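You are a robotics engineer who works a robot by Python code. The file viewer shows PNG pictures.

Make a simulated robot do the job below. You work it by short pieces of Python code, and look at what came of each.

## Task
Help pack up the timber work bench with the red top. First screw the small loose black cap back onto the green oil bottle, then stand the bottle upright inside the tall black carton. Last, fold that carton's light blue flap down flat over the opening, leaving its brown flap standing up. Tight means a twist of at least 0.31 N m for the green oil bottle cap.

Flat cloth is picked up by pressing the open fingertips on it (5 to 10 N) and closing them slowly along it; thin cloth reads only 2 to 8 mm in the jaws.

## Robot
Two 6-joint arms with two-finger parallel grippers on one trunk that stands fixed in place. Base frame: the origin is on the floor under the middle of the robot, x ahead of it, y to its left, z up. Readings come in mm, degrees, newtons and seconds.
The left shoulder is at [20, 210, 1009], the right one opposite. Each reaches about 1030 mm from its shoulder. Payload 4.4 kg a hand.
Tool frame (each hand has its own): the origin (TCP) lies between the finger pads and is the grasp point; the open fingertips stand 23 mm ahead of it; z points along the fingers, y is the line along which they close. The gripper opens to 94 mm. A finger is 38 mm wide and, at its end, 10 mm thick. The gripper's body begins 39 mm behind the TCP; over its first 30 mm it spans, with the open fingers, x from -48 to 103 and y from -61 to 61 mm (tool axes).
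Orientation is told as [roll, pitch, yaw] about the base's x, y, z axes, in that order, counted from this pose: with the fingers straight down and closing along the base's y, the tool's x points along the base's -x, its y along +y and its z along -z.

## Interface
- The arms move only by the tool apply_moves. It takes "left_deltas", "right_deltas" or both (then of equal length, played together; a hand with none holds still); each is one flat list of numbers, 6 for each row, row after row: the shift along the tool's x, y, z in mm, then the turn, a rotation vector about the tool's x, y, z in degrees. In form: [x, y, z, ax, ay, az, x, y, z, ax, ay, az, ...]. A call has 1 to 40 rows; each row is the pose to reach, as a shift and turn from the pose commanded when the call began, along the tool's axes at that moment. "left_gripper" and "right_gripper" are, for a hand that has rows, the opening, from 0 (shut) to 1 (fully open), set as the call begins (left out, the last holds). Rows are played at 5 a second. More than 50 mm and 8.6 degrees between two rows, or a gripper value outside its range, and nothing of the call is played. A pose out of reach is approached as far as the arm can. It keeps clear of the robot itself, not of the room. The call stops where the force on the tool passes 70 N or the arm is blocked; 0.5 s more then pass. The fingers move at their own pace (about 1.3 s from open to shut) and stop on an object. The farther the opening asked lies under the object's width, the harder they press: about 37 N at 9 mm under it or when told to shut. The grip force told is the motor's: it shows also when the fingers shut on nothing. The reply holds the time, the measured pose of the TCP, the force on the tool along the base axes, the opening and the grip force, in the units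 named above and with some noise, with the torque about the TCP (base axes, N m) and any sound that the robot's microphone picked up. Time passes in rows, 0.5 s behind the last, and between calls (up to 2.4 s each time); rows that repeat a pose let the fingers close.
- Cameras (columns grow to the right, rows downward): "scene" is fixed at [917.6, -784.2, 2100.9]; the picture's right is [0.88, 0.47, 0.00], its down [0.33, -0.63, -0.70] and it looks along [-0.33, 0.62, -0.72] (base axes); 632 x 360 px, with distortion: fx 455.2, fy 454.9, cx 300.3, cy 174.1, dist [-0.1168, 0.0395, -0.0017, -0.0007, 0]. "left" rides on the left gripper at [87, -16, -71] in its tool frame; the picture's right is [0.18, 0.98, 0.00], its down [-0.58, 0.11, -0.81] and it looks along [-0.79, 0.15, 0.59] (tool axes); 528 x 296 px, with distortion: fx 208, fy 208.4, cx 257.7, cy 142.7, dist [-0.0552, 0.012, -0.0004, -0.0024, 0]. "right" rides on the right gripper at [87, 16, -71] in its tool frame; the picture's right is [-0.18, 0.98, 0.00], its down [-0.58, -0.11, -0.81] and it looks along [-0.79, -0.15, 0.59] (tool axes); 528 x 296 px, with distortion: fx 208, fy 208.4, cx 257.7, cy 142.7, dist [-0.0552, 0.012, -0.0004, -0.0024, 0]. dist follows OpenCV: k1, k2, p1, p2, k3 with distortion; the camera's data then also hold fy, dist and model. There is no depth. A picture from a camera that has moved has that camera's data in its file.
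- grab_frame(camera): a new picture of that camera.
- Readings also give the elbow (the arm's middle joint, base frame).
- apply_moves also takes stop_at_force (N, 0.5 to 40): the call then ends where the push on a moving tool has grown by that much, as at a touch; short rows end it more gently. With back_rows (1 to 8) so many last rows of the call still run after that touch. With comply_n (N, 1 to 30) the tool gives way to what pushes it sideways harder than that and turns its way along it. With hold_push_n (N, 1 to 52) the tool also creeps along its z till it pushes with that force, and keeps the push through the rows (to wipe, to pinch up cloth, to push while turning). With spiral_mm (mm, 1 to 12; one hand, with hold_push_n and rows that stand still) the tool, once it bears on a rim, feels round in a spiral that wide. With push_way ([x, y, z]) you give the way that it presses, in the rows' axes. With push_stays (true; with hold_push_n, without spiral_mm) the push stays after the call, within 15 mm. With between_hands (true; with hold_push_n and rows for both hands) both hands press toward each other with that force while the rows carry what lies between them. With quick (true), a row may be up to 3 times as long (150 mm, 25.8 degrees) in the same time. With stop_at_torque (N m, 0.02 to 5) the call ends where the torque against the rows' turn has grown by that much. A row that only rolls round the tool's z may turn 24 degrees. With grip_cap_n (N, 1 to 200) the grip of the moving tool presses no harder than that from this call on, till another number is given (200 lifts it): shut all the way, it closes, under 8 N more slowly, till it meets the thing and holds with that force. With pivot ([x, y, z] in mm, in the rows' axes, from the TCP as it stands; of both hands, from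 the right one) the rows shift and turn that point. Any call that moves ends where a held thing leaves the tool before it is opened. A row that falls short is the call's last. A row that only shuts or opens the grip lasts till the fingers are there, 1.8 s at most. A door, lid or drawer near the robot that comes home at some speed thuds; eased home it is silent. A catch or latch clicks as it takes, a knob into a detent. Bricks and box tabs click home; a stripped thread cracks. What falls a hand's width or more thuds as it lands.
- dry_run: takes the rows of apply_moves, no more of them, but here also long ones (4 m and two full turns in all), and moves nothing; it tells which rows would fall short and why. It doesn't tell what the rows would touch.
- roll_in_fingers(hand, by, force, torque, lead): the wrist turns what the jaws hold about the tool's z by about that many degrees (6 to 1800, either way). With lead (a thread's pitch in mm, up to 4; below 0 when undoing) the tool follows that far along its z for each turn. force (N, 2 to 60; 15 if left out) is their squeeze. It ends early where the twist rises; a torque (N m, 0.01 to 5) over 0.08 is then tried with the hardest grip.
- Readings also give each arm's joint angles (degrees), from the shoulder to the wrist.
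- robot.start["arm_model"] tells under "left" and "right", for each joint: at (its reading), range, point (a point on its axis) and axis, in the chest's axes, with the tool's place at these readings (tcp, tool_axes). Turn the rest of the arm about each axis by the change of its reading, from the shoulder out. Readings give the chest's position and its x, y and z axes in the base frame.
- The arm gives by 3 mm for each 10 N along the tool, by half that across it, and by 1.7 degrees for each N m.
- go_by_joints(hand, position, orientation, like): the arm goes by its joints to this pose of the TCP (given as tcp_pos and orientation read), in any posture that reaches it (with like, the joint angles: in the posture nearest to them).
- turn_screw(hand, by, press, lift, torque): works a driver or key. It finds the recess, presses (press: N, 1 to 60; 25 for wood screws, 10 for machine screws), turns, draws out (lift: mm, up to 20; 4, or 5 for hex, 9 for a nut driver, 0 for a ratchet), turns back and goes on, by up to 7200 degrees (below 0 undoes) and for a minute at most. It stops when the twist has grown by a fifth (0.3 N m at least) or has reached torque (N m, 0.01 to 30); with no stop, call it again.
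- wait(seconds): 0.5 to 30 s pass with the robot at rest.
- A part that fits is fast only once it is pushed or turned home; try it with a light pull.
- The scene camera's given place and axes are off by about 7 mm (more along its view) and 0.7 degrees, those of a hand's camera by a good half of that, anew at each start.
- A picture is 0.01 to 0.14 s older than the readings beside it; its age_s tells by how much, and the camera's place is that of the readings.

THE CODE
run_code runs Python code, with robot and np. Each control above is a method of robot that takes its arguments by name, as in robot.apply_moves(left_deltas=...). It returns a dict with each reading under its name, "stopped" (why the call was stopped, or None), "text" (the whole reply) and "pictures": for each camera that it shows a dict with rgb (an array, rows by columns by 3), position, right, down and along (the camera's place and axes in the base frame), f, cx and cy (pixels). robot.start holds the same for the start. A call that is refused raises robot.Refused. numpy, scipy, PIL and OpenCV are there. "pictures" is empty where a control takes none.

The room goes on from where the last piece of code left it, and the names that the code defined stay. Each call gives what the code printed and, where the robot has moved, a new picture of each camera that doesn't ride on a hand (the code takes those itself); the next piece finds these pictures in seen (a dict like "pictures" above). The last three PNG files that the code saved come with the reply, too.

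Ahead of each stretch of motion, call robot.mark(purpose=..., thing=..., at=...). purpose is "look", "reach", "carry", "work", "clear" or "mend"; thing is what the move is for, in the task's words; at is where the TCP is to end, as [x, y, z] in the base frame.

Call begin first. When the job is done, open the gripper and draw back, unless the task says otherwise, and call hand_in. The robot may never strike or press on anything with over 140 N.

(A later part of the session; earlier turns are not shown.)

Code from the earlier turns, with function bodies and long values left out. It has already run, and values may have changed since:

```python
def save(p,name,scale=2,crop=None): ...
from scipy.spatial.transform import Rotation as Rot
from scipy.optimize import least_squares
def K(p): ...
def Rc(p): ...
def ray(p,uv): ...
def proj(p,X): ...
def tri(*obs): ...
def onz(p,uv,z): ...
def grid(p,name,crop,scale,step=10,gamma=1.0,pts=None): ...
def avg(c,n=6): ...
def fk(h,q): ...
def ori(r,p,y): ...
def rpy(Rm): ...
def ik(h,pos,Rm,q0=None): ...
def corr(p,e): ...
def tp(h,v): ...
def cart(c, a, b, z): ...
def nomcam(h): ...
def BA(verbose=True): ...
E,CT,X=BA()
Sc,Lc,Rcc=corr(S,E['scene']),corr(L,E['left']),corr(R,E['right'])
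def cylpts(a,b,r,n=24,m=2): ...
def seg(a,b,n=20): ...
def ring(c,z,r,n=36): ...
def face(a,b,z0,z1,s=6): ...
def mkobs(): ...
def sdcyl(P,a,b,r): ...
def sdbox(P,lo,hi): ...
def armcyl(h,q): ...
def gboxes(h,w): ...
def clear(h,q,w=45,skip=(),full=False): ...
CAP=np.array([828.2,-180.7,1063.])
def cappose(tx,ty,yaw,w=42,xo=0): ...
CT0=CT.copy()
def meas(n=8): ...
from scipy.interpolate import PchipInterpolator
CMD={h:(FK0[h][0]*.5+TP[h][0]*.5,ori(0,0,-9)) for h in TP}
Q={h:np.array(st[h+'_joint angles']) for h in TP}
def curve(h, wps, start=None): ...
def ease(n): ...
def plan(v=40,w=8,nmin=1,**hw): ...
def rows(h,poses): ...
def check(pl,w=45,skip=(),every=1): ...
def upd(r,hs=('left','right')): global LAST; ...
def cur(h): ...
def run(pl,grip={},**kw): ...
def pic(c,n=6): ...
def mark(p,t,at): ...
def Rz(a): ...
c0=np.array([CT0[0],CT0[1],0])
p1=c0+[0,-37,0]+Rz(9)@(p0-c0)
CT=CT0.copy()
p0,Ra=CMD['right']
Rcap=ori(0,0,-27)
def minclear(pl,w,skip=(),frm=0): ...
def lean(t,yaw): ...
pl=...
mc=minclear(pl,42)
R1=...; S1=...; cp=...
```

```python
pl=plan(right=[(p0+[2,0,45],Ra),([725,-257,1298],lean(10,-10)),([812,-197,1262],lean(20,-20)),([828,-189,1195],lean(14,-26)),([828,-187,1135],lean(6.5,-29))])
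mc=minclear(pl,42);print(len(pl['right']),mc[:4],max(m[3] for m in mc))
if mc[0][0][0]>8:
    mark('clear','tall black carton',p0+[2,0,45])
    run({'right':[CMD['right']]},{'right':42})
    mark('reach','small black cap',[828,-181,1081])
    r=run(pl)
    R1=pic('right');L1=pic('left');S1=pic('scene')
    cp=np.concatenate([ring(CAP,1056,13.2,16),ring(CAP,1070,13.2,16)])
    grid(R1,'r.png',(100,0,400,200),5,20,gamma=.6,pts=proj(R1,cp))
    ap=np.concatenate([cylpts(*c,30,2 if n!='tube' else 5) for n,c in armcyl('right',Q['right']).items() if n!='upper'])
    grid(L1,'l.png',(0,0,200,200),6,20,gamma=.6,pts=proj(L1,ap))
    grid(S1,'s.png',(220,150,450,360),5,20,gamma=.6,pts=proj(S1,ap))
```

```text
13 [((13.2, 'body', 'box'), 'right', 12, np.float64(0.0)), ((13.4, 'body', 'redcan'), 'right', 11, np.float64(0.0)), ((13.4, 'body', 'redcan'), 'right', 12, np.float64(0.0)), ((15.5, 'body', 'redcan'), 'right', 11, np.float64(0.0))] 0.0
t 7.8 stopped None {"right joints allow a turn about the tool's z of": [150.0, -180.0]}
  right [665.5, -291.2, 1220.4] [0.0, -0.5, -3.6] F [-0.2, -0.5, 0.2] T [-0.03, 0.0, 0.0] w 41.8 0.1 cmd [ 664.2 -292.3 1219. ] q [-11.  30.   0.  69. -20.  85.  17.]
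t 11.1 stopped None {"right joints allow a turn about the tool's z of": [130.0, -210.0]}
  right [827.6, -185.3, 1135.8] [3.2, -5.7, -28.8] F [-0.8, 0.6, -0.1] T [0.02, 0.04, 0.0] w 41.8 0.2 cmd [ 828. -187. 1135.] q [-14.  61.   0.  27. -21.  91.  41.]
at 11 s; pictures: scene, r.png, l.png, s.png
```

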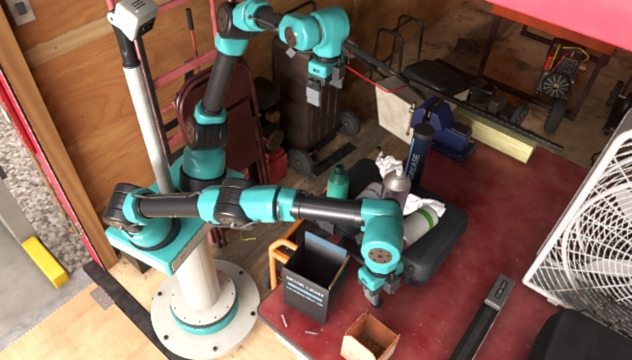

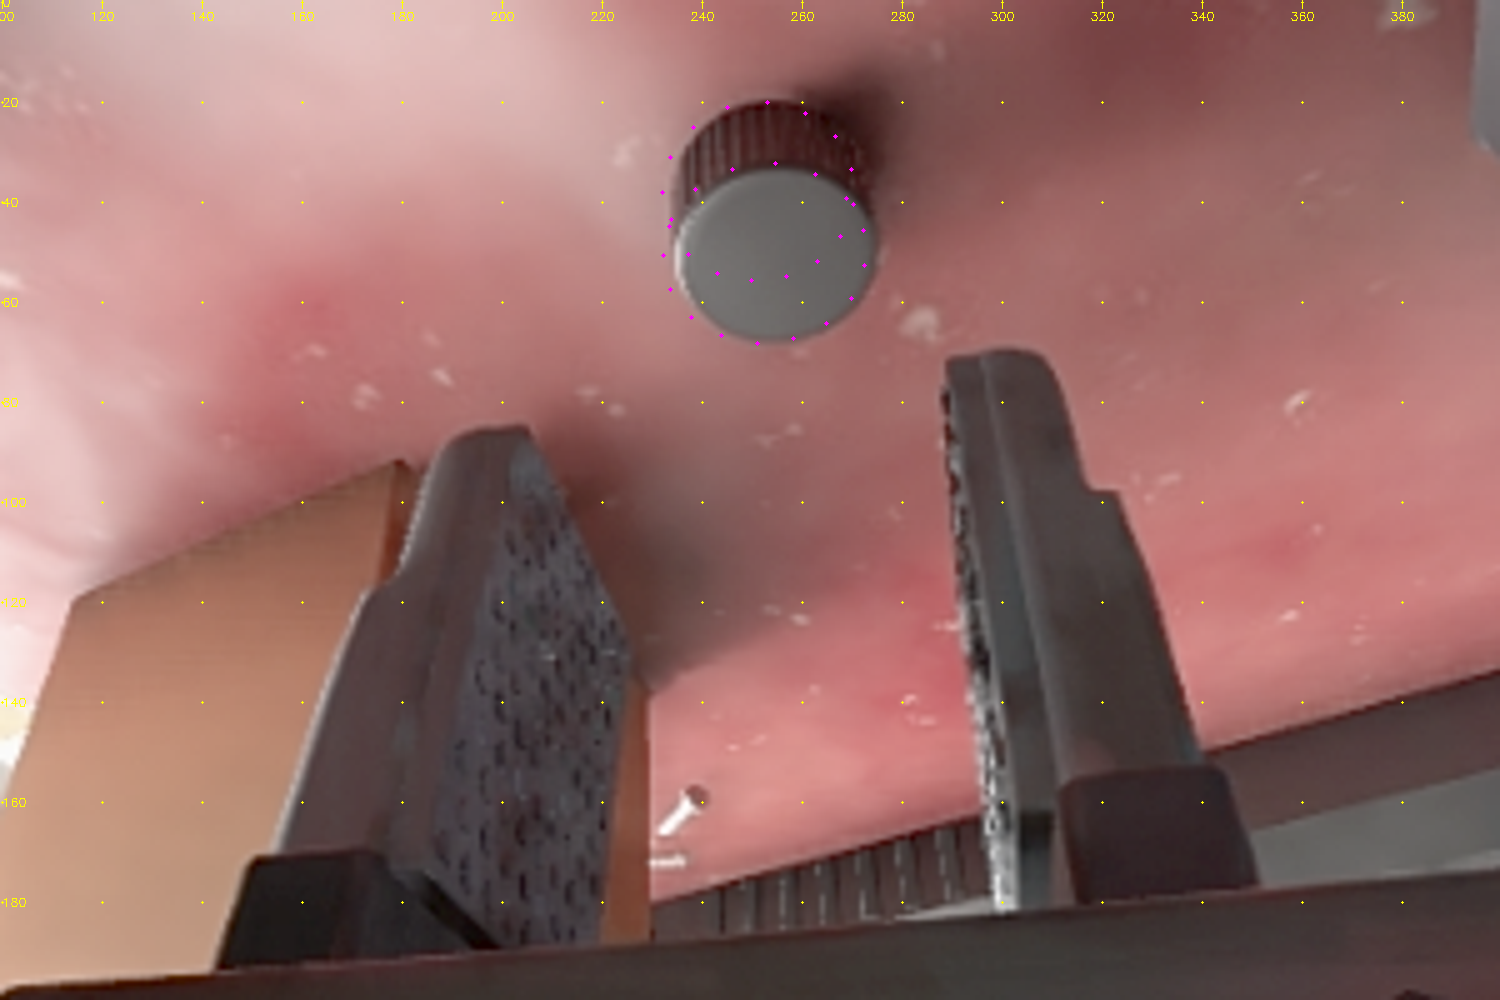

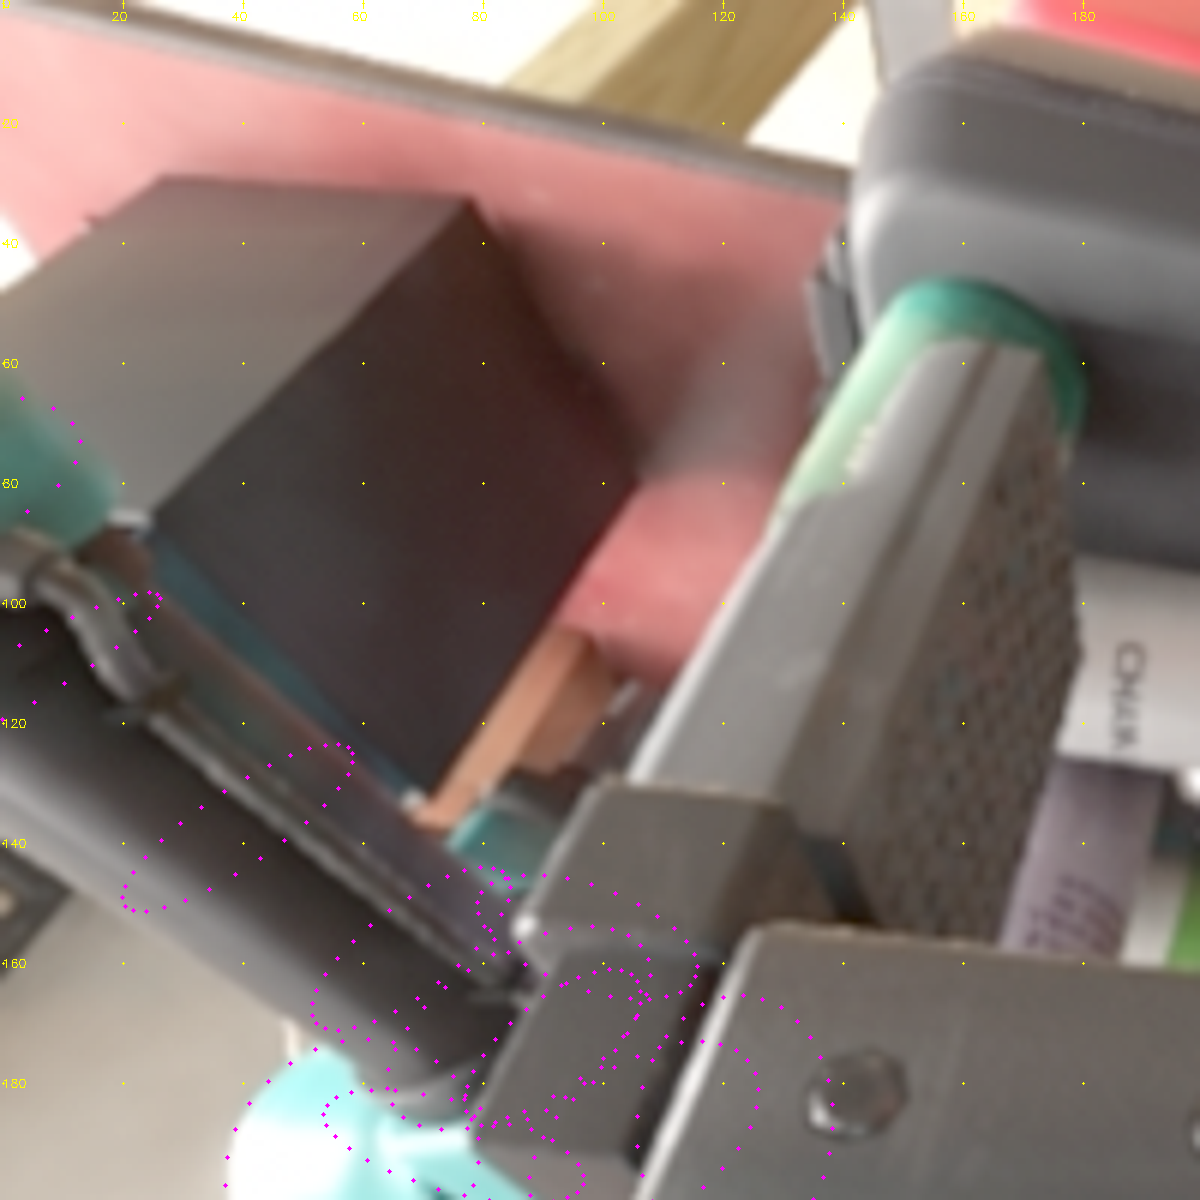

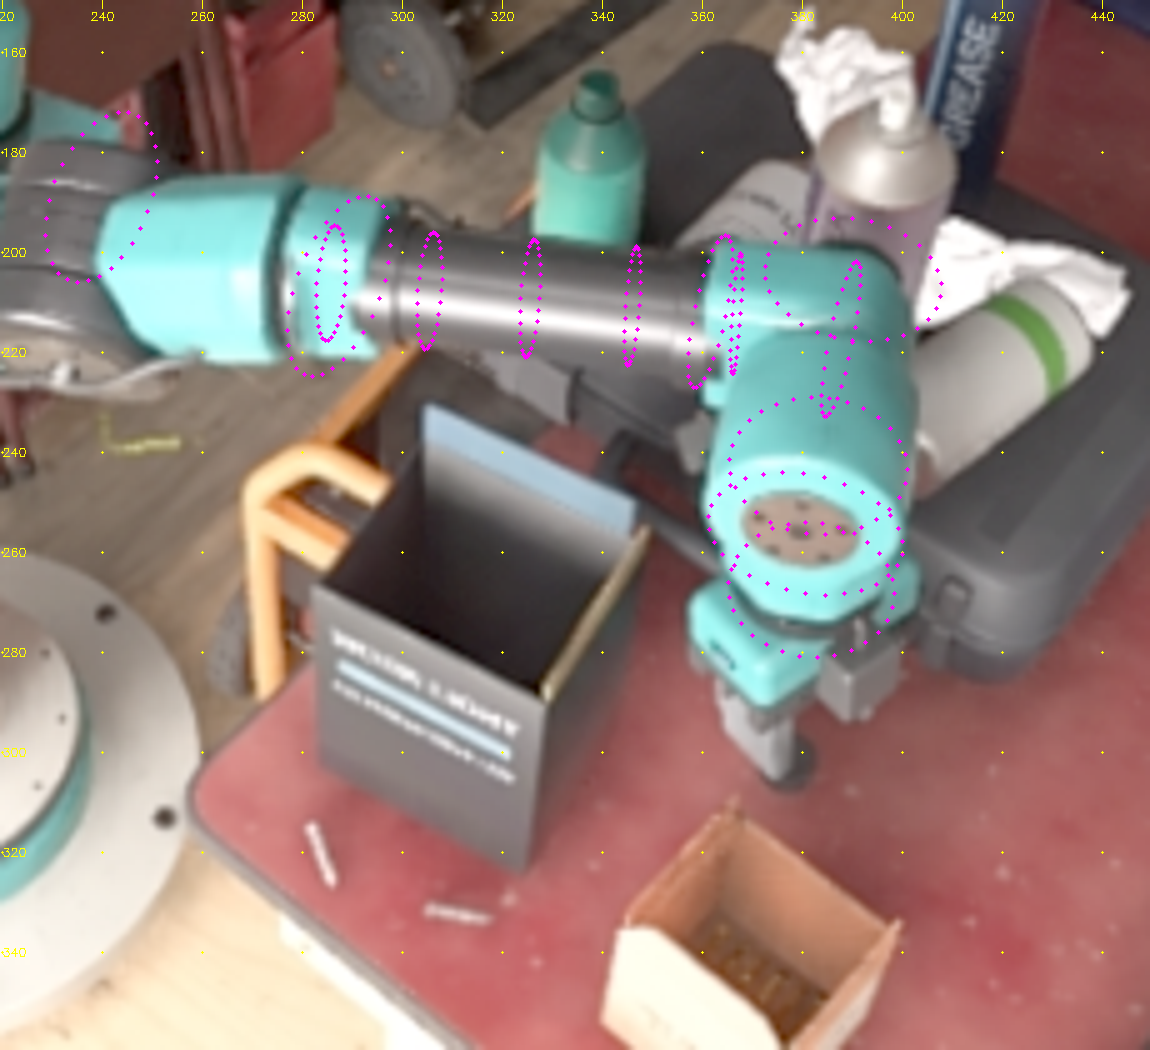

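```python
def fitcart(obs,c0):
    def f(x):
        c=c0.copy();c[:3]=x
        return np.concatenate([proj(p,cart(c,*a))[0]-uv for p,a,uv in obs])
    s=least_squares(f,c0[:3]);c=c0.copy();c[:3]=s.x;print('carton',c[:3],'shift',c[:3]-CT0[:3],'rms',np.sqrt(np.mean(s.fun**2)).round(2));return c
CT=fitcart([(S1,(-1,-1,'t'),(282.3,266.5)),(S1,(1,-1,'t'),(328.6,289.3)),(S1,(1,-1,'b'),(324.7,324.3)),(S1,(-1,-1,'b'),(283.3,302.5)),(S1,(-.97,1,'blue'),(304.7,230)),(L1,(-1,-1,'b'),(26.5,28.3)),(L1,(-1,1,'b'),(78,32)),(L1,(1,1,'b'),(105.5,80)),(L1,(-1,1,'t'),(24.5,85.3))],CT);OB=mkobs()
def ringdist(p,c,z,r,uvs):
    q=proj(p,ring(c,z,r,720));ce=q.mean(0);o=[]
    for uv in uvs:
        d=np.linalg.norm(q-uv,axis=1);i=d.argmin();t=q[(i+1)%720]-q[i-1];n=np.array([t[1],-t[0]])/np.linalg.norm(t);o.append(n@(uv-q[i]))
    return np.array(o)
top=np.array([(234.4,51),(275.3,49),(254.5,32.8),(254.5,68.3)]);bot=np.array([(254,19.4),(245,21.3),(263,21.5)])
s=least_squares(lambda x:np.r_[ringdist(R1,x[:2],1056+x[2],x[3],top),ringdist(R1,x[:2],1056,x[3],bot)],[828,-181,14,13.2],diff_step=1e-4);print('cap',s.x,s.fun)
print(tri((Sc,(377.5,300.6)),(R1,(254.8,50.5))))
CAP[:2]=s.x[:2]
off=cur('right')[0]-CMD['right'][0];print('off',off)
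Rcap=ori(0,0,-29)
tg=np.array([CAP[0],CAP[1],1081.])-[0,1.4,1.0]
pl=plan(v=14,right=[(tg+[0,-.5,22],lean(2,-29)),(tg,Rcap)])
mc=minclear(pl,42);print(len(pl['right']),mc[:3],max(m[3] for m in mc), clear('right',ik('right',tg+[0,1.4,1],Rcap,Q['right'])[0],42)[:5])
if mc[0][0][0]>7:
    r=run(pl,stop_at_force=5)
    R1=pic('right');S1=pic('scene')
    cp=np.concatenate([ring(CAP,1056,s.x[3],16),ring(CAP,1056+s.x[2],s.x[3],16)])
    grid(R1,'r.png',(100,0,400,200),5,20,gamma=.6,pts=proj(R1,cp))
    grid(S1,'s.png',(220,150,450,360),5,20,gamma=.6)
```

```text
carton [ 679.  -240.7   -3.2] shift [  0.3 -33.    9.3] rms 0.51
cap [ 828.8 -179.3   15.    13.1] [-0.2 -0.2  0.2  0.2  0.1 -0.  -0. ]
(array([ 828.3, -179.8, 1069.1]), array([0.8, 0.8]))
off [-0.4  1.7  0.8]
6 [((9.3, 'tube', 'blue'), 'right', 5, np.float64(0.0)), ((9.5, 'tube', 'blue'), 'right', 5, np.float64(0.0)), ((9.7, 'tube', 'blue'), 'right', 4, np.float64(0.0))] 0.0 [(9.7, 'wrist', 'redcan'), (10.8, 'tube', 'blue'), (15.8, 'body', 'box'), (20.8, 'cam', 'redcan'), (22.1, 'wrist2', 'redcan')]
t 13.8 stopped None {"right joints allow a turn about the tool's z of": [130.0, -210.0]}
  right [829.7, -179.4, 1080.4] [0.0, -0.3, -28.8] F [-1.3, 0.0, 0.3] T [-0.01, 0.0, 0.0] w 41.8 0.1 cmd [ 828.8 -180.7 1080. ] q [-13.  67.   0.  21. -20.  96.  40.]
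at 14 s; pictures: scene, r.png, s.png
```

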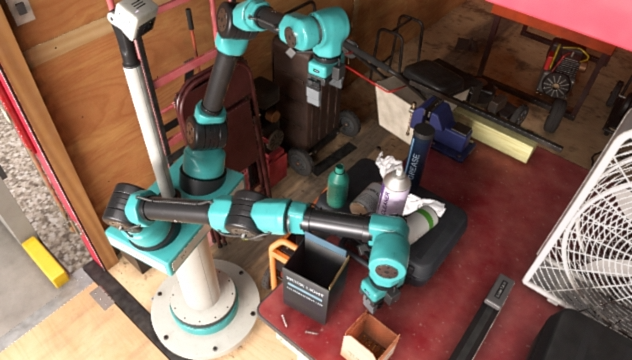

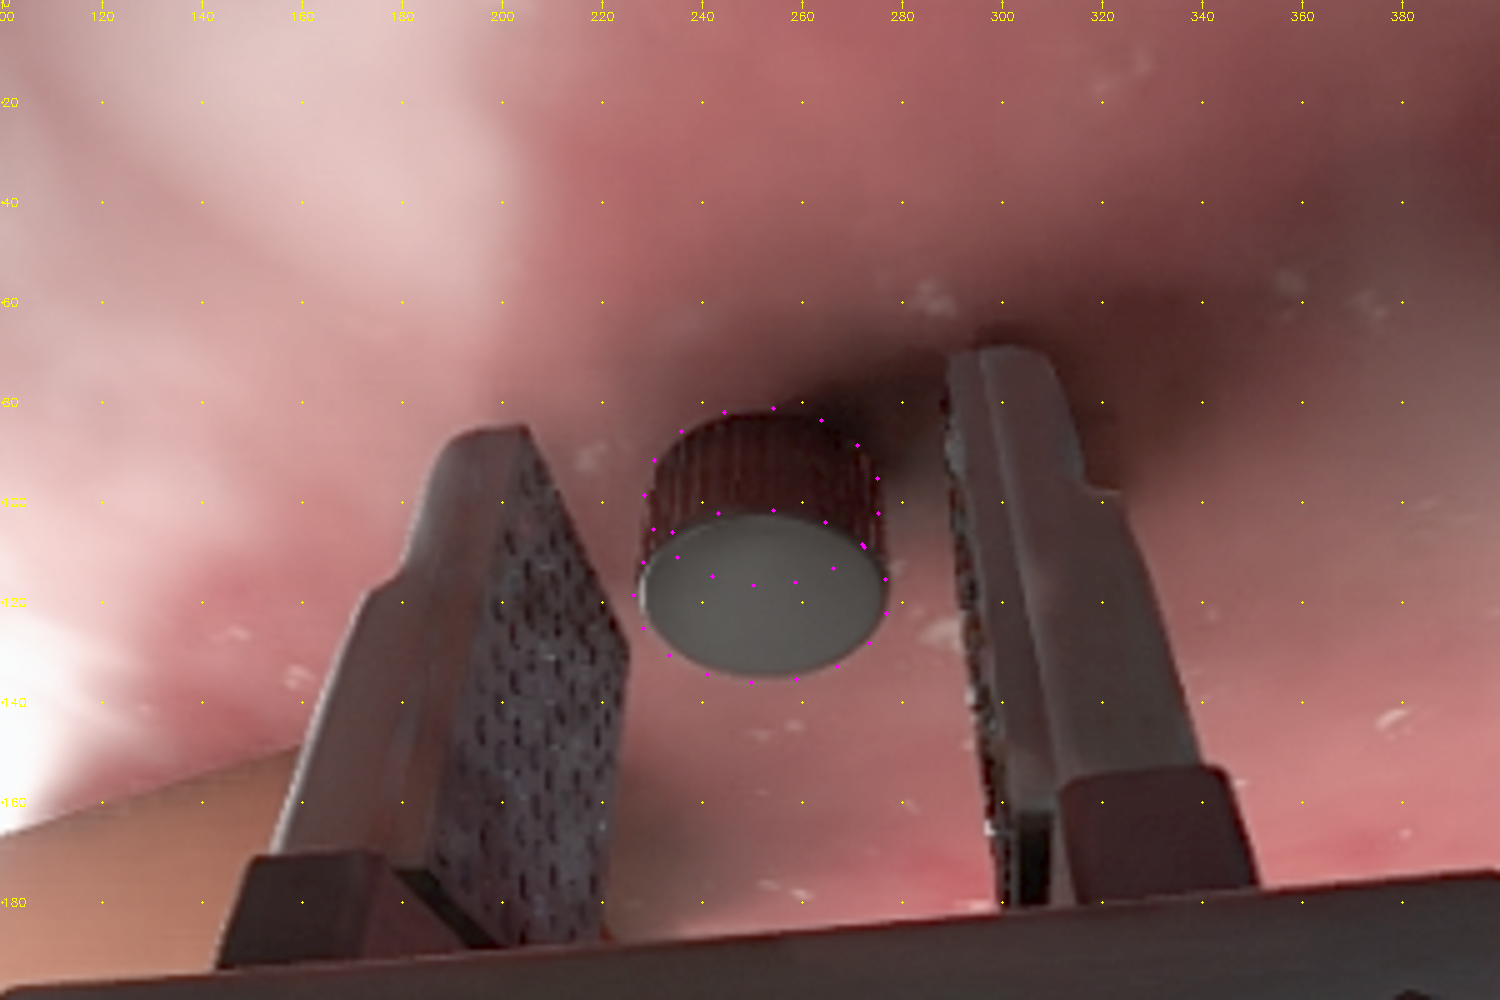

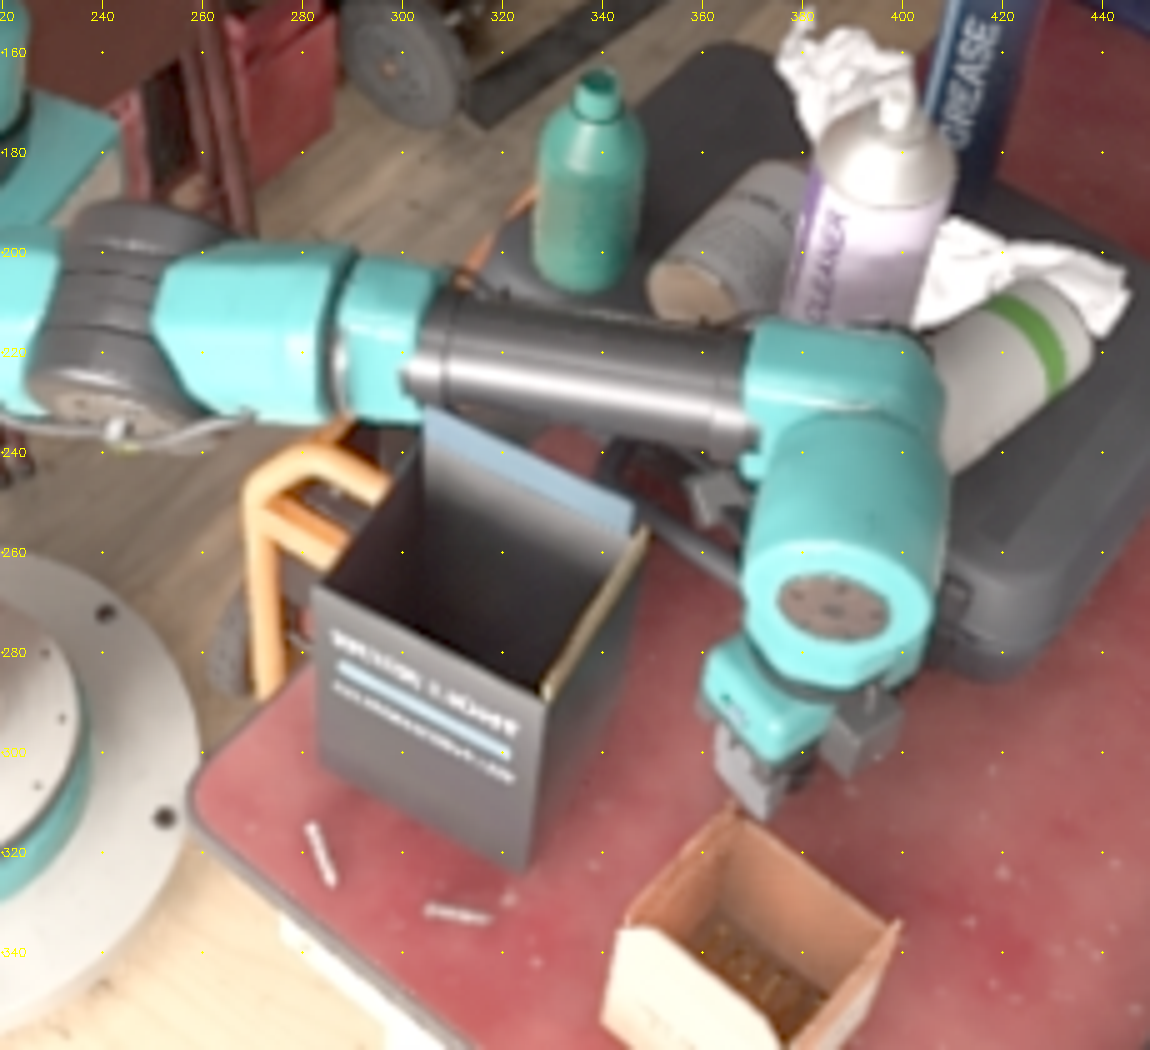

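```python
r=run({'right':[CMD['right']]},{'right':0},grip_cap_n=20)
R2=pic('right');grid(R2,'r.png',(190,50,320,160),10,10,gamma=.5)
def horiz(az,pitch=0):
    z=np.array([np.cos(np.radians(az))*np.cos(np.radians(pitch)),np.sin(np.radians(az))*np.cos(np.radians(pitch)),-np.sin(np.radians(pitch))])
    y=np.cross(z,[0,0,1.]);y/=np.linalg.norm(y);return np.c_[np.cross(y,z),y,z]
for az in(0,-15,-30,-45,-60,-75):
  for up in(1,-1):
    Rm=horiz(az)@np.diag([up,up,1]);sol=[]
    for q5,q6 in[(-17,60),(-90,40),(90,40),(-150,40),(150,40),(0,-40),(-60,-40),(60,-40)]:
      for q7 in(-120,0,120):
        q,e=ik('left',[621.5,7,1205],Rm,[-30,20,0,100,q5,q6,q7])
        if e<.5 and not any(np.abs(q-s).max()<3 for s in sol): sol.append(q)
    for q in sol: print(az,up,q.round(),clear('left',q,76,('bottle',))[:2])
```

```text
t 14.9 stopped None {"right joints allow a turn about the tool's z of": [130.0, -210.0]}
  right [829.6, -179.5, 1080.6] [0.0, -0.3, -28.8] F [-0.2, 0.2, -0.5] T [-0.01, 0.02, 0.02] w 26.8 17.6 cmd [ 828.8 -180.7 1080. ] q [-13.  67.   0.  21. -20.  96.  40.]
0 1 [ -24.   26.    0.  124. -153.   63.  -33.] [(10.6, 'bump', 'case'), (25.4, 'body', 'case')]
0 1 [-37.  27.   0. 110.  45. -58. 131.] [(10.6, 'bump', 'case'), (25.4, 'body', 'case')]
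0 -1 [-37.  27.   0. 110.  45. -58. -49.] [(6.5, 'cam', 'case'), (25.4, 'body', 'case')]
0 -1 [ -24.   26.    0.  124. -153.   63.  147.] [(6.5, 'cam', 'case'), (25.4, 'body', 'case')]
-15 1 [-34.  24.   0. 115.  27. -48. 143.] [(11.0, 'bump', 'case'), (22.0, 'f2', 'chain')]
-15 -1 [-34.  24.   0. 115.  27. -48. -37.] [(13.2, 'cam', 'case'), (22.0, 'f1', 'chain')]
-30 1 [-30.  23.   0. 120.   2. -43. 161.] [(7.8, 'bump', 'case'), (11.5, 'f2', 'chain')]
-30 1 [-13.  23.   0. 115. 157.  41.  -2.] [(7.8, 'bump', 'case'), (11.5, 'f2', 'chain')]
-30 -1 [-30.  23.   0. 120.   2. -43. -19.] [(10.2, 'cam', 'case'), (11.5, 'f1', 'chain')]
-45 1 [-12.  24.   0. 107. 125.  38.  25.] [(4.5, 'f2', 'chain'), (5.4, 'bump', 'case')]
-45 -1 [ -12.   24.    0.  107.  125.   38. -155.] [(3.4, 'cam', 'case'), (4.5, 'f1', 'chain')]
-45 -1 [-24.  22.   0. 122. -28. -43.   2.] [(3.4, 'cam', 'case'), (4.5, 'f1', 'chain')]
-60 1 [ -17.   24.    0.  121.  -57.  -49. -160.] [(1.7, 'f2', 'chain'), (5.0, 'bump', 'case')]
-60 1 [-11.  26.   0. 100. 100.  46.  47.] [(1.7, 'f2', 'chain'), (5.0, 'bump', 'case')]
-60 -1 [ -11.   26.    0.  100.  100.   46. -133.] [(-2.0, 'cam', 'case'), (1.7, 'f1', 'chain')]
-60 -1 [-17.  24.   0. 121. -57. -49.  20.] [(-2.0, 'cam', 'case'), (1.7, 'f1', 'chain')]
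-75 1 [ -11.   27.    0.  115.  -81.  -58. -145.] [(0.5, 'f2', 'chain'), (5.0, 'bump', 'case')]
-75 1 [-10.  29.   0.  92.  85.  58.  59.] [(0.5, 'f2', 'chain'), (5.0, 'bump', 'case')]
-75 -1 [ -10.   29.    0.   92.   85.   58. -121.] [(-12.1, 'cam', 'case'), (-6.8, 'brk', 'case')]
-75 -1 [-11.  27.   0. 115. -81. -58.  35.] [(-12.1, 'cam', 'case'), (-6.8, 'brk', 'case')]
at 15 s; pictures: scene, r.png
```

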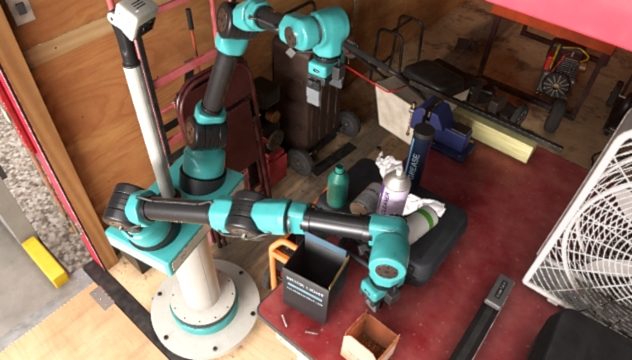

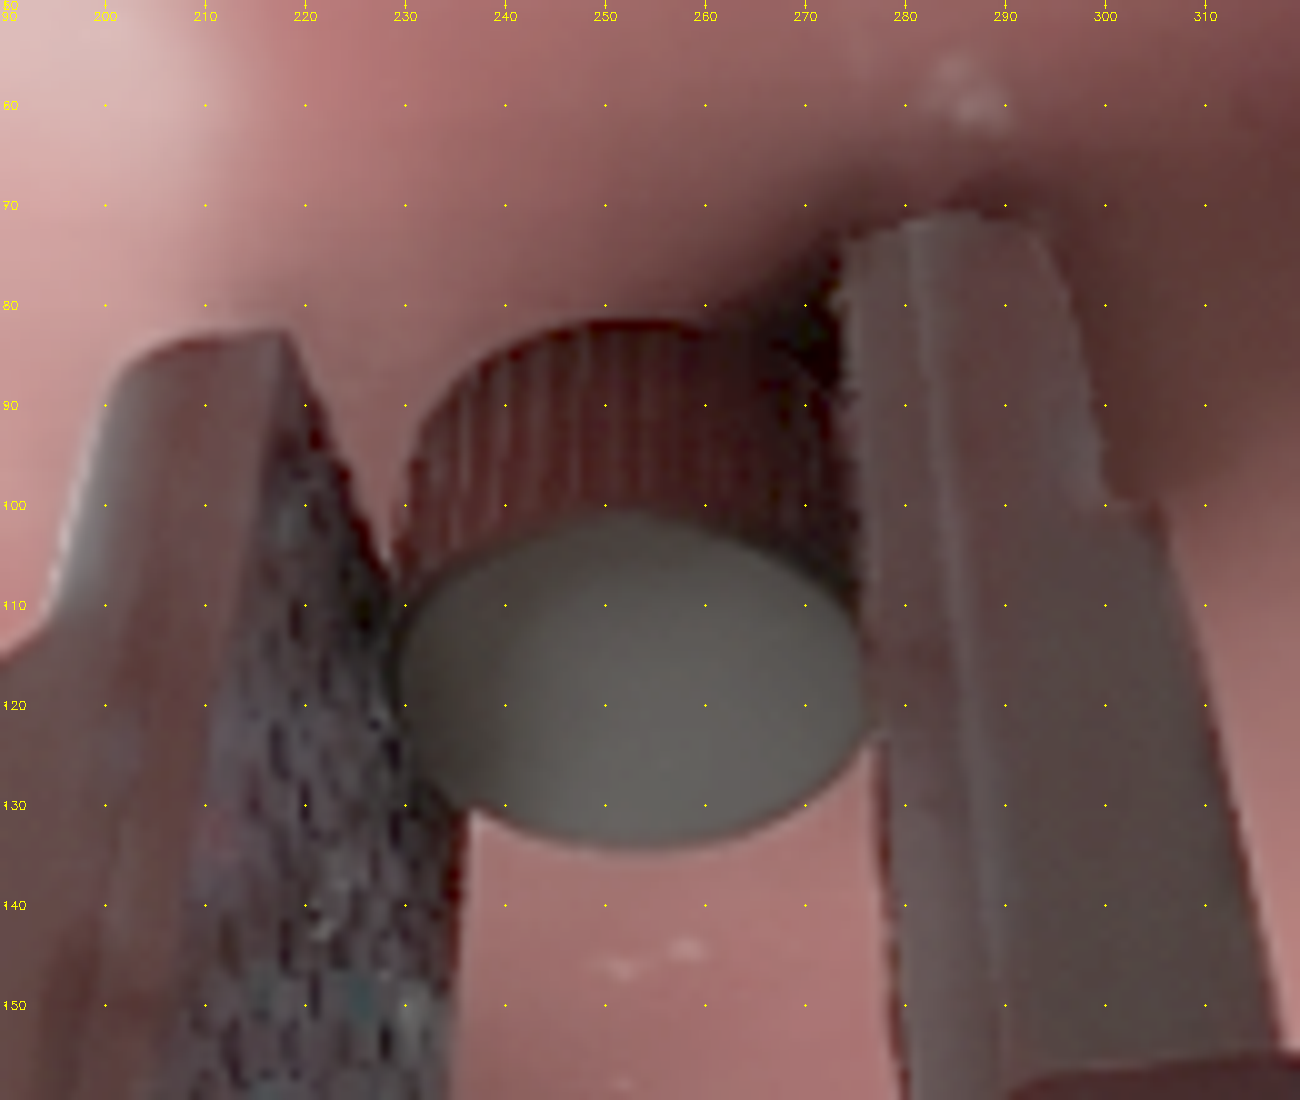

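```python
def toolcam(p,h):
    # camera expressed in the tool frame
    pos,Rm=nomcam(h);q=dict(p);q['position']=pos;q['right'],q['down'],q['along']=Rm.T;return corr(q,E[h])
top=np.array([(229.3,118),(252,100.6),(253,134.6),(276.8,119),(240,131.8),(268,130.6)]);bot=np.array([(252,81.3),(240,84.2),(262,82.7),(233,90)])
s=least_squares(lambda x:np.r_[ringdist(R2,x[:2],1056+x[2],x[3],top),ringdist(R2,x[:2],1056,x[3],bot)],[828,-181,14,13.2],diff_step=1e-4);print('cap',s.x,s.fun)
p,Rm=cur('right');CAPB=Rm.T@(np.r_[s.x[:2],1056]-p);print('cap bottom in tool',CAPB)
# case side seen by left camera + right camera
for uv in[(180,13),(230,26),(275,39)]: print('case seam',onz(Lc,uv,1104),onz(Lc,uv,1120))
B=np.array([621.7,7.]);OB=mkobs()
RL=horiz(-20,5)@np.diag([-1,-1,1]);PL=np.array([B[0],B[1],1203.])-RL[:,2]*4
pre=PL-np.r_[RL[:2,2],0]*62+[0,0,3]
qpre,e=ik('left',pre,RL,[-34,24,0,115,20,-45,-30]);print(qpre,e)
ql=Q['left'];lw=[]
for k in np.linspace(0,1,9)[1:]:
    q=ql+(qpre-ql)*k;p,Rm,_,_=fk('left',q);u,_,vt=np.linalg.svd(Rm);lw.append((p,u@vt))
lw.append((PL,RL))
for yaw in(120,150,170): print(yaw,ik('right',[B[0],B[1],1295],ori(0,0,yaw),[-30,30,0,60,-20,100,-120]))
rw=[([828,-186,1135],lean(6.5,-29)),([826,-189,1195],lean(14,-26)),([808,-188,1270],lean(19,-15)),([735,-130,1335],lean(10,45)),([655,-45,1345],lean(1,115)),([B[0]-.5,B[1]-1.2,1329],ori(0,0,165))]
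pl=plan(w=8.4,left=lw,right=rw);print(len(pl['left']))
check(pl,{'left':78,'right':27},every=2)
mc=minclear(pl,{'left':78,'right':27});print(mc[:8])
print(robot.dry_run(left_deltas=rows('left',pl['left']),right_deltas=rows('right',pl['right']))['text'])
```

```text
cap [ 828.7 -178.6   14.8   12.4] [ 0.6 -0.4 -0.4  0.3 -0.3  0.1  0.1 -0.   0.  -0.3]
cap bottom in tool [ 1.4  0.4 24.6]
case seam [ 566.5   38.4 1104. ] [ 559.9   43.7 1120. ]
case seam [ 585.3  117.6 1104. ] [ 577.9  119.3 1120. ]
case seam [ 605.2  195.5 1104. ] [ 596.9  193.8 1120. ]
[-35.   16.    0.  124.2  26.9 -41.4 -36.4] 3.3528689467262447e-12
120 (array([-36.7,  38.8,   0. ,  57.2, -16.1,  96.1, -83.4]), np.float64(1.6229370153534796e-13))
150 (array([ -36.7,   38.7,    0. ,   57.2,  -16.1,   96.1, -113.4]), np.float64(4.089432248441689e-13))
170 (array([ -36.7,   38.7,    0. ,   57.2,  -16.1,   96.1, -133.4]), np.float64(5.330192137065252e-13))
37
left 0 [ 507.3  156.2 1389.6] [-33.  16.   0.  73. -17. 101.  22.] 0.0 [(154.6, 'f2', 'bottle'), (187.8, 'body', 'bottle')]
left 2 [ 517.8  136.7 1374.5] [-34.  16.   0.  75. -15.  94.  19.] 0.0 [(131.8, 'f2', 'bottle'), (170.8, 'body', 'bottle')]
left 4 [ 528.4  114.5 1358. ] [-34.  16.   0.  78. -13.  87.  16.] 0.0 [(108.9, 'f2', 'bottle'), (146.0, 'f1', 'bottle')]
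left 6 [ 537.6   92.1 1342.4] [-34.  16.   0.  81. -10.  79.  13.] 0.0 [(88.9, 'f2', 'bottle'), (113.6, 'f1', 'bottle')]
left 8 [ 545.7   69.7 1327.7] [-34.  16.   0.  84.  -8.  71.  10.] 0.0 [(72.1, 'f2', 'bottle'), (82.3, 'f1', 'bottle')]
left 10 [ 552.7   48.2 1313.9] [-34.  16.   0.  87.  -5.  62.   6.] 0.0 [(53.5, 'f1', 'bottle'), (61.7, 'f2', 'bottle')]
left 12 [ 558.8   27.6 1301.1] [-34.  16.   0.  90.  -3.  53.   3.] 0.0 [(27.8, 'f1', 'bottle'), (59.3, 'f2', 'bottle')]
left 14 [ 564.1    9.5 1289.1] [-34.  16.   0.  93.   0.  44.  -1.] 0.0 [(10.1, 'f1', 'bottle'), (59.1, 'body', 'bottle')]
left 16 [ 568.6   -6.3 1278.1] [-34.  16.   0.  97.   3.  35.  -5.] 0.0 [(-4.6, 'f1', 'bottle'), (42.4, 'body', 'bottle')]
left 18 [ 572.3  -17.3 1267.6] [-34.  16.   0. 101.   5.  25.  -8.] 0.0 [(-4.8, 'f1', 'bottle'), (30.1, 'body', 'bottle')]
left 20 [ 575.1  -24.6 1257.8] [-35.  16.   0. 104.   9.  14. -12.] 0.0 [(-5.0, 'f1', 'bottle'), (23.0, 'body', 'bottle')]
left 22 [ 576.4  -24.2 1248.3] [-35.  16.   0. 109.   6.   3. -11.] 0.0 [(-6.0, 'f1', 'bottle'), (26.2, 'body', 'bottle')]
left 24 [ 576.9  -22.  1239. ] [-35.  16.   0. 111.  16.  -6. -22.] 0.0 [(-5.0, 'f1', 'bottle'), (27.5, 'body', 'bottle')]
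left 26 [ 575.4  -14.  1230. ] [-35.  16.   0. 114.  21. -15. -28.] 0.0 [(-6.2, 'f1', 'bottle'), (34.9, 'body', 'bottle')]
left 28 [ 572.1   -1.4 1221.4] [-35.  16.   0. 118.  22. -24. -30.] 0.0 [(-4.9, 'f1', 'bottle'), (43.5, 'f2', 'bottle')]
left 30 [ 564.6   18.4 1212.1] [-35.  16.   0. 122.  25. -33. -34.] 0.0 [(15.0, 'f1', 'bottle'), (33.4, 'f2', 'bottle')]
left 32 [ 560.1   29.4 1206.1] [-35.  16.   0. 124.  27. -41. -36.] 0.0 [(29.9, 'f2', 'bottle'), (30.3, 'f1', 'bottle')]
left 34 [ 589.5   20.2 1203.8] [-34.  19.   0. 120.  26. -40. -36.] 0.0 [(12.0, 'f2', 'bottle'), (15.0, 'f1', 'bottle')]
left 36 [ 618.     8.4 1203.3] [-33.  22.   0. 115.  25. -39. -36.] 0.0 [(12.0, 'f1', 'bottle'), (12.0, 'f2', 'bottle')]
right 0 [ 828.7 -182.1 1092.1] [-13.  65.   0.  24. -20.  94.  41.] 0.0 [(8.3, 'tube', 'blue'), (12.8, 'body', 'box')]
right 2 [ 827.6 -187.2 1153. ] [-14.  59.   0.  27. -22.  89.  40.] 0.0 [(13.7, 'body', 'redcan'), (34.2, 'brk', 'blue')]
right 4 [ 821.5 -188.8 1225.8] [-16.  57.   0.  22. -23.  90.  33.] 0.0 [(28.0, 'body', 'brown'), (39.5, 'cam', 'blue')]
right 6 [ 803.5 -187.3 1277.2] [-18.  58.   0.  12. -24.  96.  21.] 0.0 [(48.4, 'f2', 'blue'), (60.3, 'f1', 'blue')]
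right 8 [ 788.3 -180.5 1298.2] [-19.  55.   0.  15. -23.  98.  10.] 2.5 [(43.1, 'f2', 'blue'), (51.8, 'f1', 'blue')]
right 10 [ 773.5 -168.8 1314. ] [-21.  54.   0.  15. -23. 101.  -1.] 4.3 [(46.8, 'f2', 'blue'), (55.7, 'f1', 'blue')]
right 12 [ 759.  -154.4 1325.1] [-22.  54.   0.  15. -23. 103. -12.] 4.8 [(56.3, 'f2', 'blue'), (67.7, 'f1', 'blue')]
right 14 [ 744.7 -139.4 1332.2] [-24.  54.   0.  15. -23. 106. -23.] 3.8 [(67.2, 'f2', 'blue'), (72.6, 'f1', 'carb')]
right 16 [ 730.3 -125.7 1336. ] [-25.  54.   0.  15. -23. 109. -33.] 1.1 [(68.4, 'f1', 'carb'), (77.0, 'bump', 'carb')]
right 18 [ 715.5 -111.6 1338.8] [-27.  49.   0.  25. -21. 106. -42.] 0.0 [(69.3, 'f1', 'carb'), (70.6, 'f2', 'carb')]
right 20 [ 700.4  -96.5 1341.1] [-28.  46.   0.  30. -20. 105. -51.] 0.0 [(59.6, 'f2', 'carb'), (72.4, 'bump', 'carb')]
right 22 [ 685.7  -81.1 1343. ] [-30.  45.   0.  34. -19. 106. -61.] 0.0 [(53.1, 'f2', 'carb'), (64.2, 'body', 'carb')]
right 24 [ 672.   -65.8 1344.3] [-31.  44.   0.  36. -19. 106. -71.] 0.0 [(55.9, 'f2', 'carb'), (57.9, 'body', 'carb')]
right 26 [ 659.8  -51.2 1344.9] [-32.  44.   0.  37. -18. 107. -82.] 0.0 [(54.0, 'f1', 'bottle'), (60.9, 'f2', 'bottle')]
right 28 [ 649.5  -37.7 1344.6] [-34.  43.   0.  40. -18. 107. -92.] 0.0 [(46.4, 'f1', 'bottle'), (46.7, 'f2', 'bottle')]
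right 30 [ 640.2  -24.9 1342.1] [ -35.   42.    0.   43.  -17.  106. -102.] 0.0 [(37.6, 'f2', 'bottle'), (40.2, 'f1', 'bottle')]
right 32 [ 631.9  -12.5 1337.9] [ -36.   41.    0.   45.  -17.  105. -113.] 0.0 [(32.9, 'f2', 'bottle'), (34.8, 'f1', 'bottle')]
right 34 [ 624.7   -0.6 1332.4] [ -37.   41.    0.   48.  -16.  103. -124.] 0.0 [(27.4, 'f2', 'bottle'), (28.3, 'f1', 'bottle')]
right 36 [ 621.2    5.8 1329. ] [ -37.   40.    0.   49.  -16.  103. -129.] 0.0 [(24.0, 'f2', 'bottle'), (24.2, 'f1', 'bottle')]
[((-6.4, 'f1', 'bottle'), 'left', 21, np.float64(0.0)), ((-6.4, 'f1', 'bottle'), 'left', 28, np.float64(0.0)), ((-6.2, 'f1', 'bottle'), 'left', 26, np.float64(0.0)), ((-6.1, 'f1', 'bottle'), 'left', 26, np.float64(0.0)), ((-6.0, 'f1', 'bottle'), 'left', 22, np.float64(0.0)), ((-5.9, 'f1', 'bottle'), 'left', 23, np.float64(0.5)), ((-5.8, 'f1', 'bottle'), 'left', 21, np.float64(0.0)), ((-5.7, 'f1', 'bottle'), 'left', 22, np.float64(0.0))]
right hand would fall short: row 9, 10, 11, 12, 13, 14, 15, 16, 17, 34, 35, 36, 37 (row 9: the arm is stretched; short by 12.0 mm and 6.0 degrees; another posture of the arm reaches the last pose)
at 15 s; pictures: scene
```

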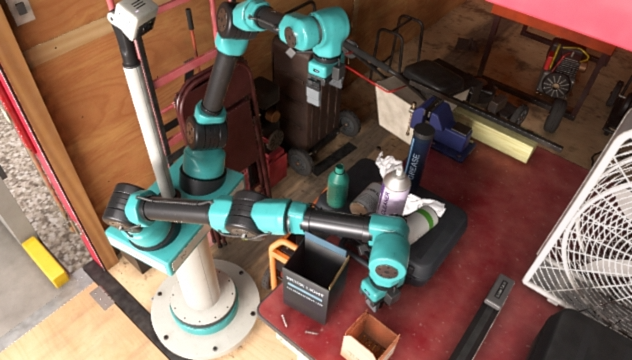

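```python
def fkp(h,q):
    p,Rm,_,_=fk(h,q);u,_,vt=np.linalg.svd(Rm);return p,u@vt
def jcurve(h,qs,N=300):
    q0=ik(h,*CMD[h],Q[h])[0];qs=np.array([q0]+list(qs))
    ps=[fkp(h,q) for q in qs]
    d=[max(np.linalg.norm(b[0]-a[0])/36,np.degrees(Rot.from_matrix(b[1]@a[1].T).magnitude())/8.3) for a,b in zip(ps,ps[1:])]
    s=np.r_[0,np.cumsum(d)];f=PchipInterpolator(s/s[-1],qs)
    ts=np.linspace(0,1,N);ps=[fkp(h,f(t)) for t in ts]
    c=np.r_[0,np.cumsum([max(np.linalg.norm(b[0]-a[0])/36,np.degrees(Rot.from_matrix(b[1]@a[1].T).magnitude())/8.3) for a,b in zip(ps,ps[1:])])]
    return (lambda u:fkp(h,f(np.interp(u*c[-1],c,ts)))),c[-1]
def jplan(**hq):
    fs={h:jcurve(h,qs) for h,qs in hq.items()};n=int(np.ceil(max(c for _,c in fs.values())+1.8));print({h:round(c,1) for h,(f,c) in fs.items()})
    return {h:[f(u) for u in ease(n)] for h,(f,_) in fs.items()}
def iks(h,wps):
    q=Q[h];o=[]
    for p,Rm in wps:
        q,e=ik(h,np.array(p,float),Rm,q);o.append(q);print(h,q.round(),round(e,1))
    return o
RL=horiz(-20,6)@np.diag([-1,-1,1]);PL=np.array([B[0],B[1],1203.])-RL[:,2]*4
pre=PL-np.r_[RL[:2,2],0]*62+[0,0,6]
qpre,e=ik('left',pre,RL,[-34,24,0,115,20,-45,-30]);qL,e=ik('left',PL,RL,qpre)
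lq=[np.array([-30,5,0,120,8,0,-17.]),qpre,qL]
rq=iks('right',[([828,-185,1135],lean(6.5,-29)),([825,-188,1195],lean(14,-26)),([800,-185,1262],lean(19,-14)),([700,-105,1325],lean(7,70)),([B[0]-.5,B[1]-1.2,1329],ori(0,0,165))])
pl=jplan(left=lq,right=rq);print(len(pl['left']))
check(pl,{'left':78,'right':27},every=2)
mc=minclear(pl,{'left':78,'right':27});print(mc[:8])
print(robot.dry_run(left_deltas=rows('left',pl['left']),right_deltas=rows('right',pl['right']))['text'])
```

```text
right [-14.  61.   0.  27. -21.  91.  41.] 0.0
right [-15.  56.   0.  30. -23.  86.  39.] 0.0
right [-18.  48.   0.  36. -24.  83.  29.] 0.0
right [-27.  43.   0.  40. -21.  99. -47.] 0.0
right [ -37.   40.    0.   49.  -16.  103. -129.] 0.0
{'left': np.float64(14.5), 'right': np.float64(27.0)}
29
left 0 [ 505.7  160.4 1386.9] [-33.  15.   0.  74. -17. 100.  22.] 0.0 [(156.6, 'f2', 'bottle'), (188.6, 'body', 'bottle')]
left 2 [ 507.8  156.8 1357. ] [-32.  12.   0.  83. -16.  88.  18.] 0.0 [(141.3, 'f2', 'bottle'), (173.3, 'body', 'bottle')]
left 4 [ 508.9  144.6 1323.3] [-31.   9.   0.  91. -14.  75.  14.] 0.0 [(125.4, 'f2', 'bottle'), (156.7, 'body', 'bottle')]
left 6 [ 508.8  127.4 1292.4] [-31.   7.   0.  99. -11.  62.   9.] 0.0 [(110.6, 'f2', 'bottle'), (136.1, 'f1', 'case')]
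left 8 [ 508.5  108.4 1266.7] [-30.   6.   0. 105.  -8.  50.   4.] 0.0 [(97.3, 'f2', 'bottle'), (110.3, 'f1', 'case')]
left 10 [ 509.4   90.6 1248. ] [-30.   5.   0. 110.  -4.  37.  -1.] 0.0 [(88.7, 'f2', 'bottle'), (90.4, 'f1', 'case')]
left 12 [ 512.9   77.  1237.9] [-30.   5.   0. 115.  -0.  25.  -6.] 0.0 [(75.8, 'f1', 'case'), (82.8, 'f2', 'bottle')]
left 14 [ 519.2   69.2 1236.5] [-30.   5.   0. 118.   3.  13. -11.] 0.0 [(66.7, 'f1', 'bottle'), (76.0, 'f2', 'bottle')]
left 16 [ 527.6   67.7 1242.7] [-30.   5.   0. 120.   7.   2. -16.] 0.0 [(62.7, 'f1', 'bottle'), (68.7, 'f2', 'bottle')]
left 18 [ 537.2   65.5 1250.7] [-30.   6.   0. 121.  12.  -8. -21.] 0.0 [(61.8, 'f1', 'bottle'), (61.9, 'f2', 'bottle')]
left 20 [ 546.8   55.9 1250.1] [-32.   8.   0. 122.  18. -21. -28.] 0.0 [(48.5, 'f2', 'bottle'), (53.6, 'f1', 'bottle')]
left 22 [ 554.7   43.4 1235.7] [-34.  12.   0. 123.  25. -34. -35.] 0.0 [(34.5, 'f2', 'bottle'), (43.3, 'f1', 'bottle')]
left 24 [ 562.8   25.7 1203.2] [-35.  16.   0. 123.  29. -39. -38.] 0.0 [(25.0, 'f1', 'bottle'), (29.0, 'f2', 'bottle')]
left 26 [ 597.5   12.8 1200.6] [-34.  20.   0. 118.  28. -39. -38.] 0.0 [(9.3, 'f1', 'bottle'), (14.8, 'f2', 'bottle')]
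left 28 [ 618.     8.4 1203.4] [-33.  22.   0. 115.  27. -37. -37.] 0.0 [(12.0, 'f1', 'bottle'), (12.0, 'f2', 'bottle')]
right 0 [ 828.9 -181.8 1092.5] [-13.  65.   0.  23. -20.  95.  41.] 0.0 [(8.8, 'tube', 'blue'), (13.0, 'body', 'box')]
right 2 [ 827.9 -186.3 1154.8] [-14.  59.   0.  28. -22.  89.  41.] 0.0 [(13.7, 'body', 'redcan'), (34.6, 'cam', 'redcan')]
right 4 [ 816.4 -188.9 1224.9] [-16.  53.   0.  32. -23.  85.  36.] 0.0 [(22.0, 'body', 'brown'), (38.8, 'cam', 'blue')]
right 6 [ 792.6 -176.6 1273.2] [-19.  48.   0.  36. -24.  84.  23.] 0.0 [(37.0, 'f2', 'blue'), (54.8, 'body', 'blue')]
right 8 [ 771.4 -159.2 1292.7] [-21.  46.   0.  38. -24.  86.   9.] 0.0 [(33.0, 'f2', 'blue'), (54.3, 'f1', 'blue')]
right 10 [ 749.9 -145.2 1304.8] [-23.  45.   0.  38. -23.  90.  -6.] 0.0 [(41.2, 'f2', 'blue'), (59.2, 'body', 'carb')]
right 12 [ 729.6 -132.2 1313.3] [-25.  44.   0.  39. -23.  95. -21.] 0.0 [(55.3, 'f2', 'blue'), (71.3, 'f1', 'carb')]
right 14 [ 711.5 -118.  1320.3] [-26.  43.   0.  39. -22.  98. -36.] 0.0 [(70.7, 'bump', 'carb'), (71.2, 'f2', 'blue')]
right 16 [ 697.  -100.7 1326.3] [-28.  43.   0.  40. -21. 100. -50.] 0.0 [(62.6, 'f2', 'carb'), (67.4, 'bump', 'carb')]
right 18 [ 683.6  -82.1 1331.1] [-30.  42.   0.  42. -20. 100. -65.] 0.0 [(52.2, 'f2', 'carb'), (56.7, 'body', 'carb')]
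right 20 [ 670.   -63.4 1334.3] [-31.  42.   0.  43. -20. 101. -79.] 0.0 [(56.1, 'f2', 'carb'), (57.0, 'body', 'carb')]
right 22 [ 656.2  -44.6 1335.6] [-33.  41.   0.  45. -19. 102. -93.] 0.0 [(44.6, 'f1', 'bottle'), (46.2, 'f2', 'bottle')]
right 24 [ 642.4  -25.3 1334.9] [ -35.   41.    0.   46.  -18.  102. -108.] 0.0 [(30.5, 'f2', 'bottle'), (34.2, 'f1', 'bottle')]
right 26 [ 628.7   -5.4 1331.8] [ -36.   41.    0.   48.  -17.  102. -122.] 0.0 [(26.7, 'f2', 'bottle'), (28.3, 'f1', 'bottle')]
right 28 [ 621.2    5.8 1329. ] [ -37.   40.    0.   49.  -16.  103. -129.] 0.0 [(24.0, 'f2', 'bottle'), (24.2, 'f1', 'bottle')]
[((8.8, 'tube', 'blue'), 'right', 0, np.float64(0.0)), ((9.0, 'tube', 'blue'), 'right', 0, np.float64(0.0)), ((9.3, 'f1', 'bottle'), 'left', 26, np.float64(0.0)), ((10.1, 'f1', 'bottle'), 'left', 26, np.float64(0.0)), ((10.2, 'f1', 'bottle'), 'left', 27, np.float64(0.0)), ((10.3, 'body', 'box'), 'right', 1, np.float64(0.0)), ((11.1, 'f1', 'bottle'), 'left', 27, np.float64(0.0)), ((11.2, 'tube', 'blue'), 'right', 1, np.float64(0.0))]
right hand would fall short: row 27, 28, 29 (row 27: joint 6 at its end (1 is at the shoulder); short by 3.0 mm and 65.0 degrees; another posture of the arm reaches the last pose)
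at 15 s; pictures: scene
```

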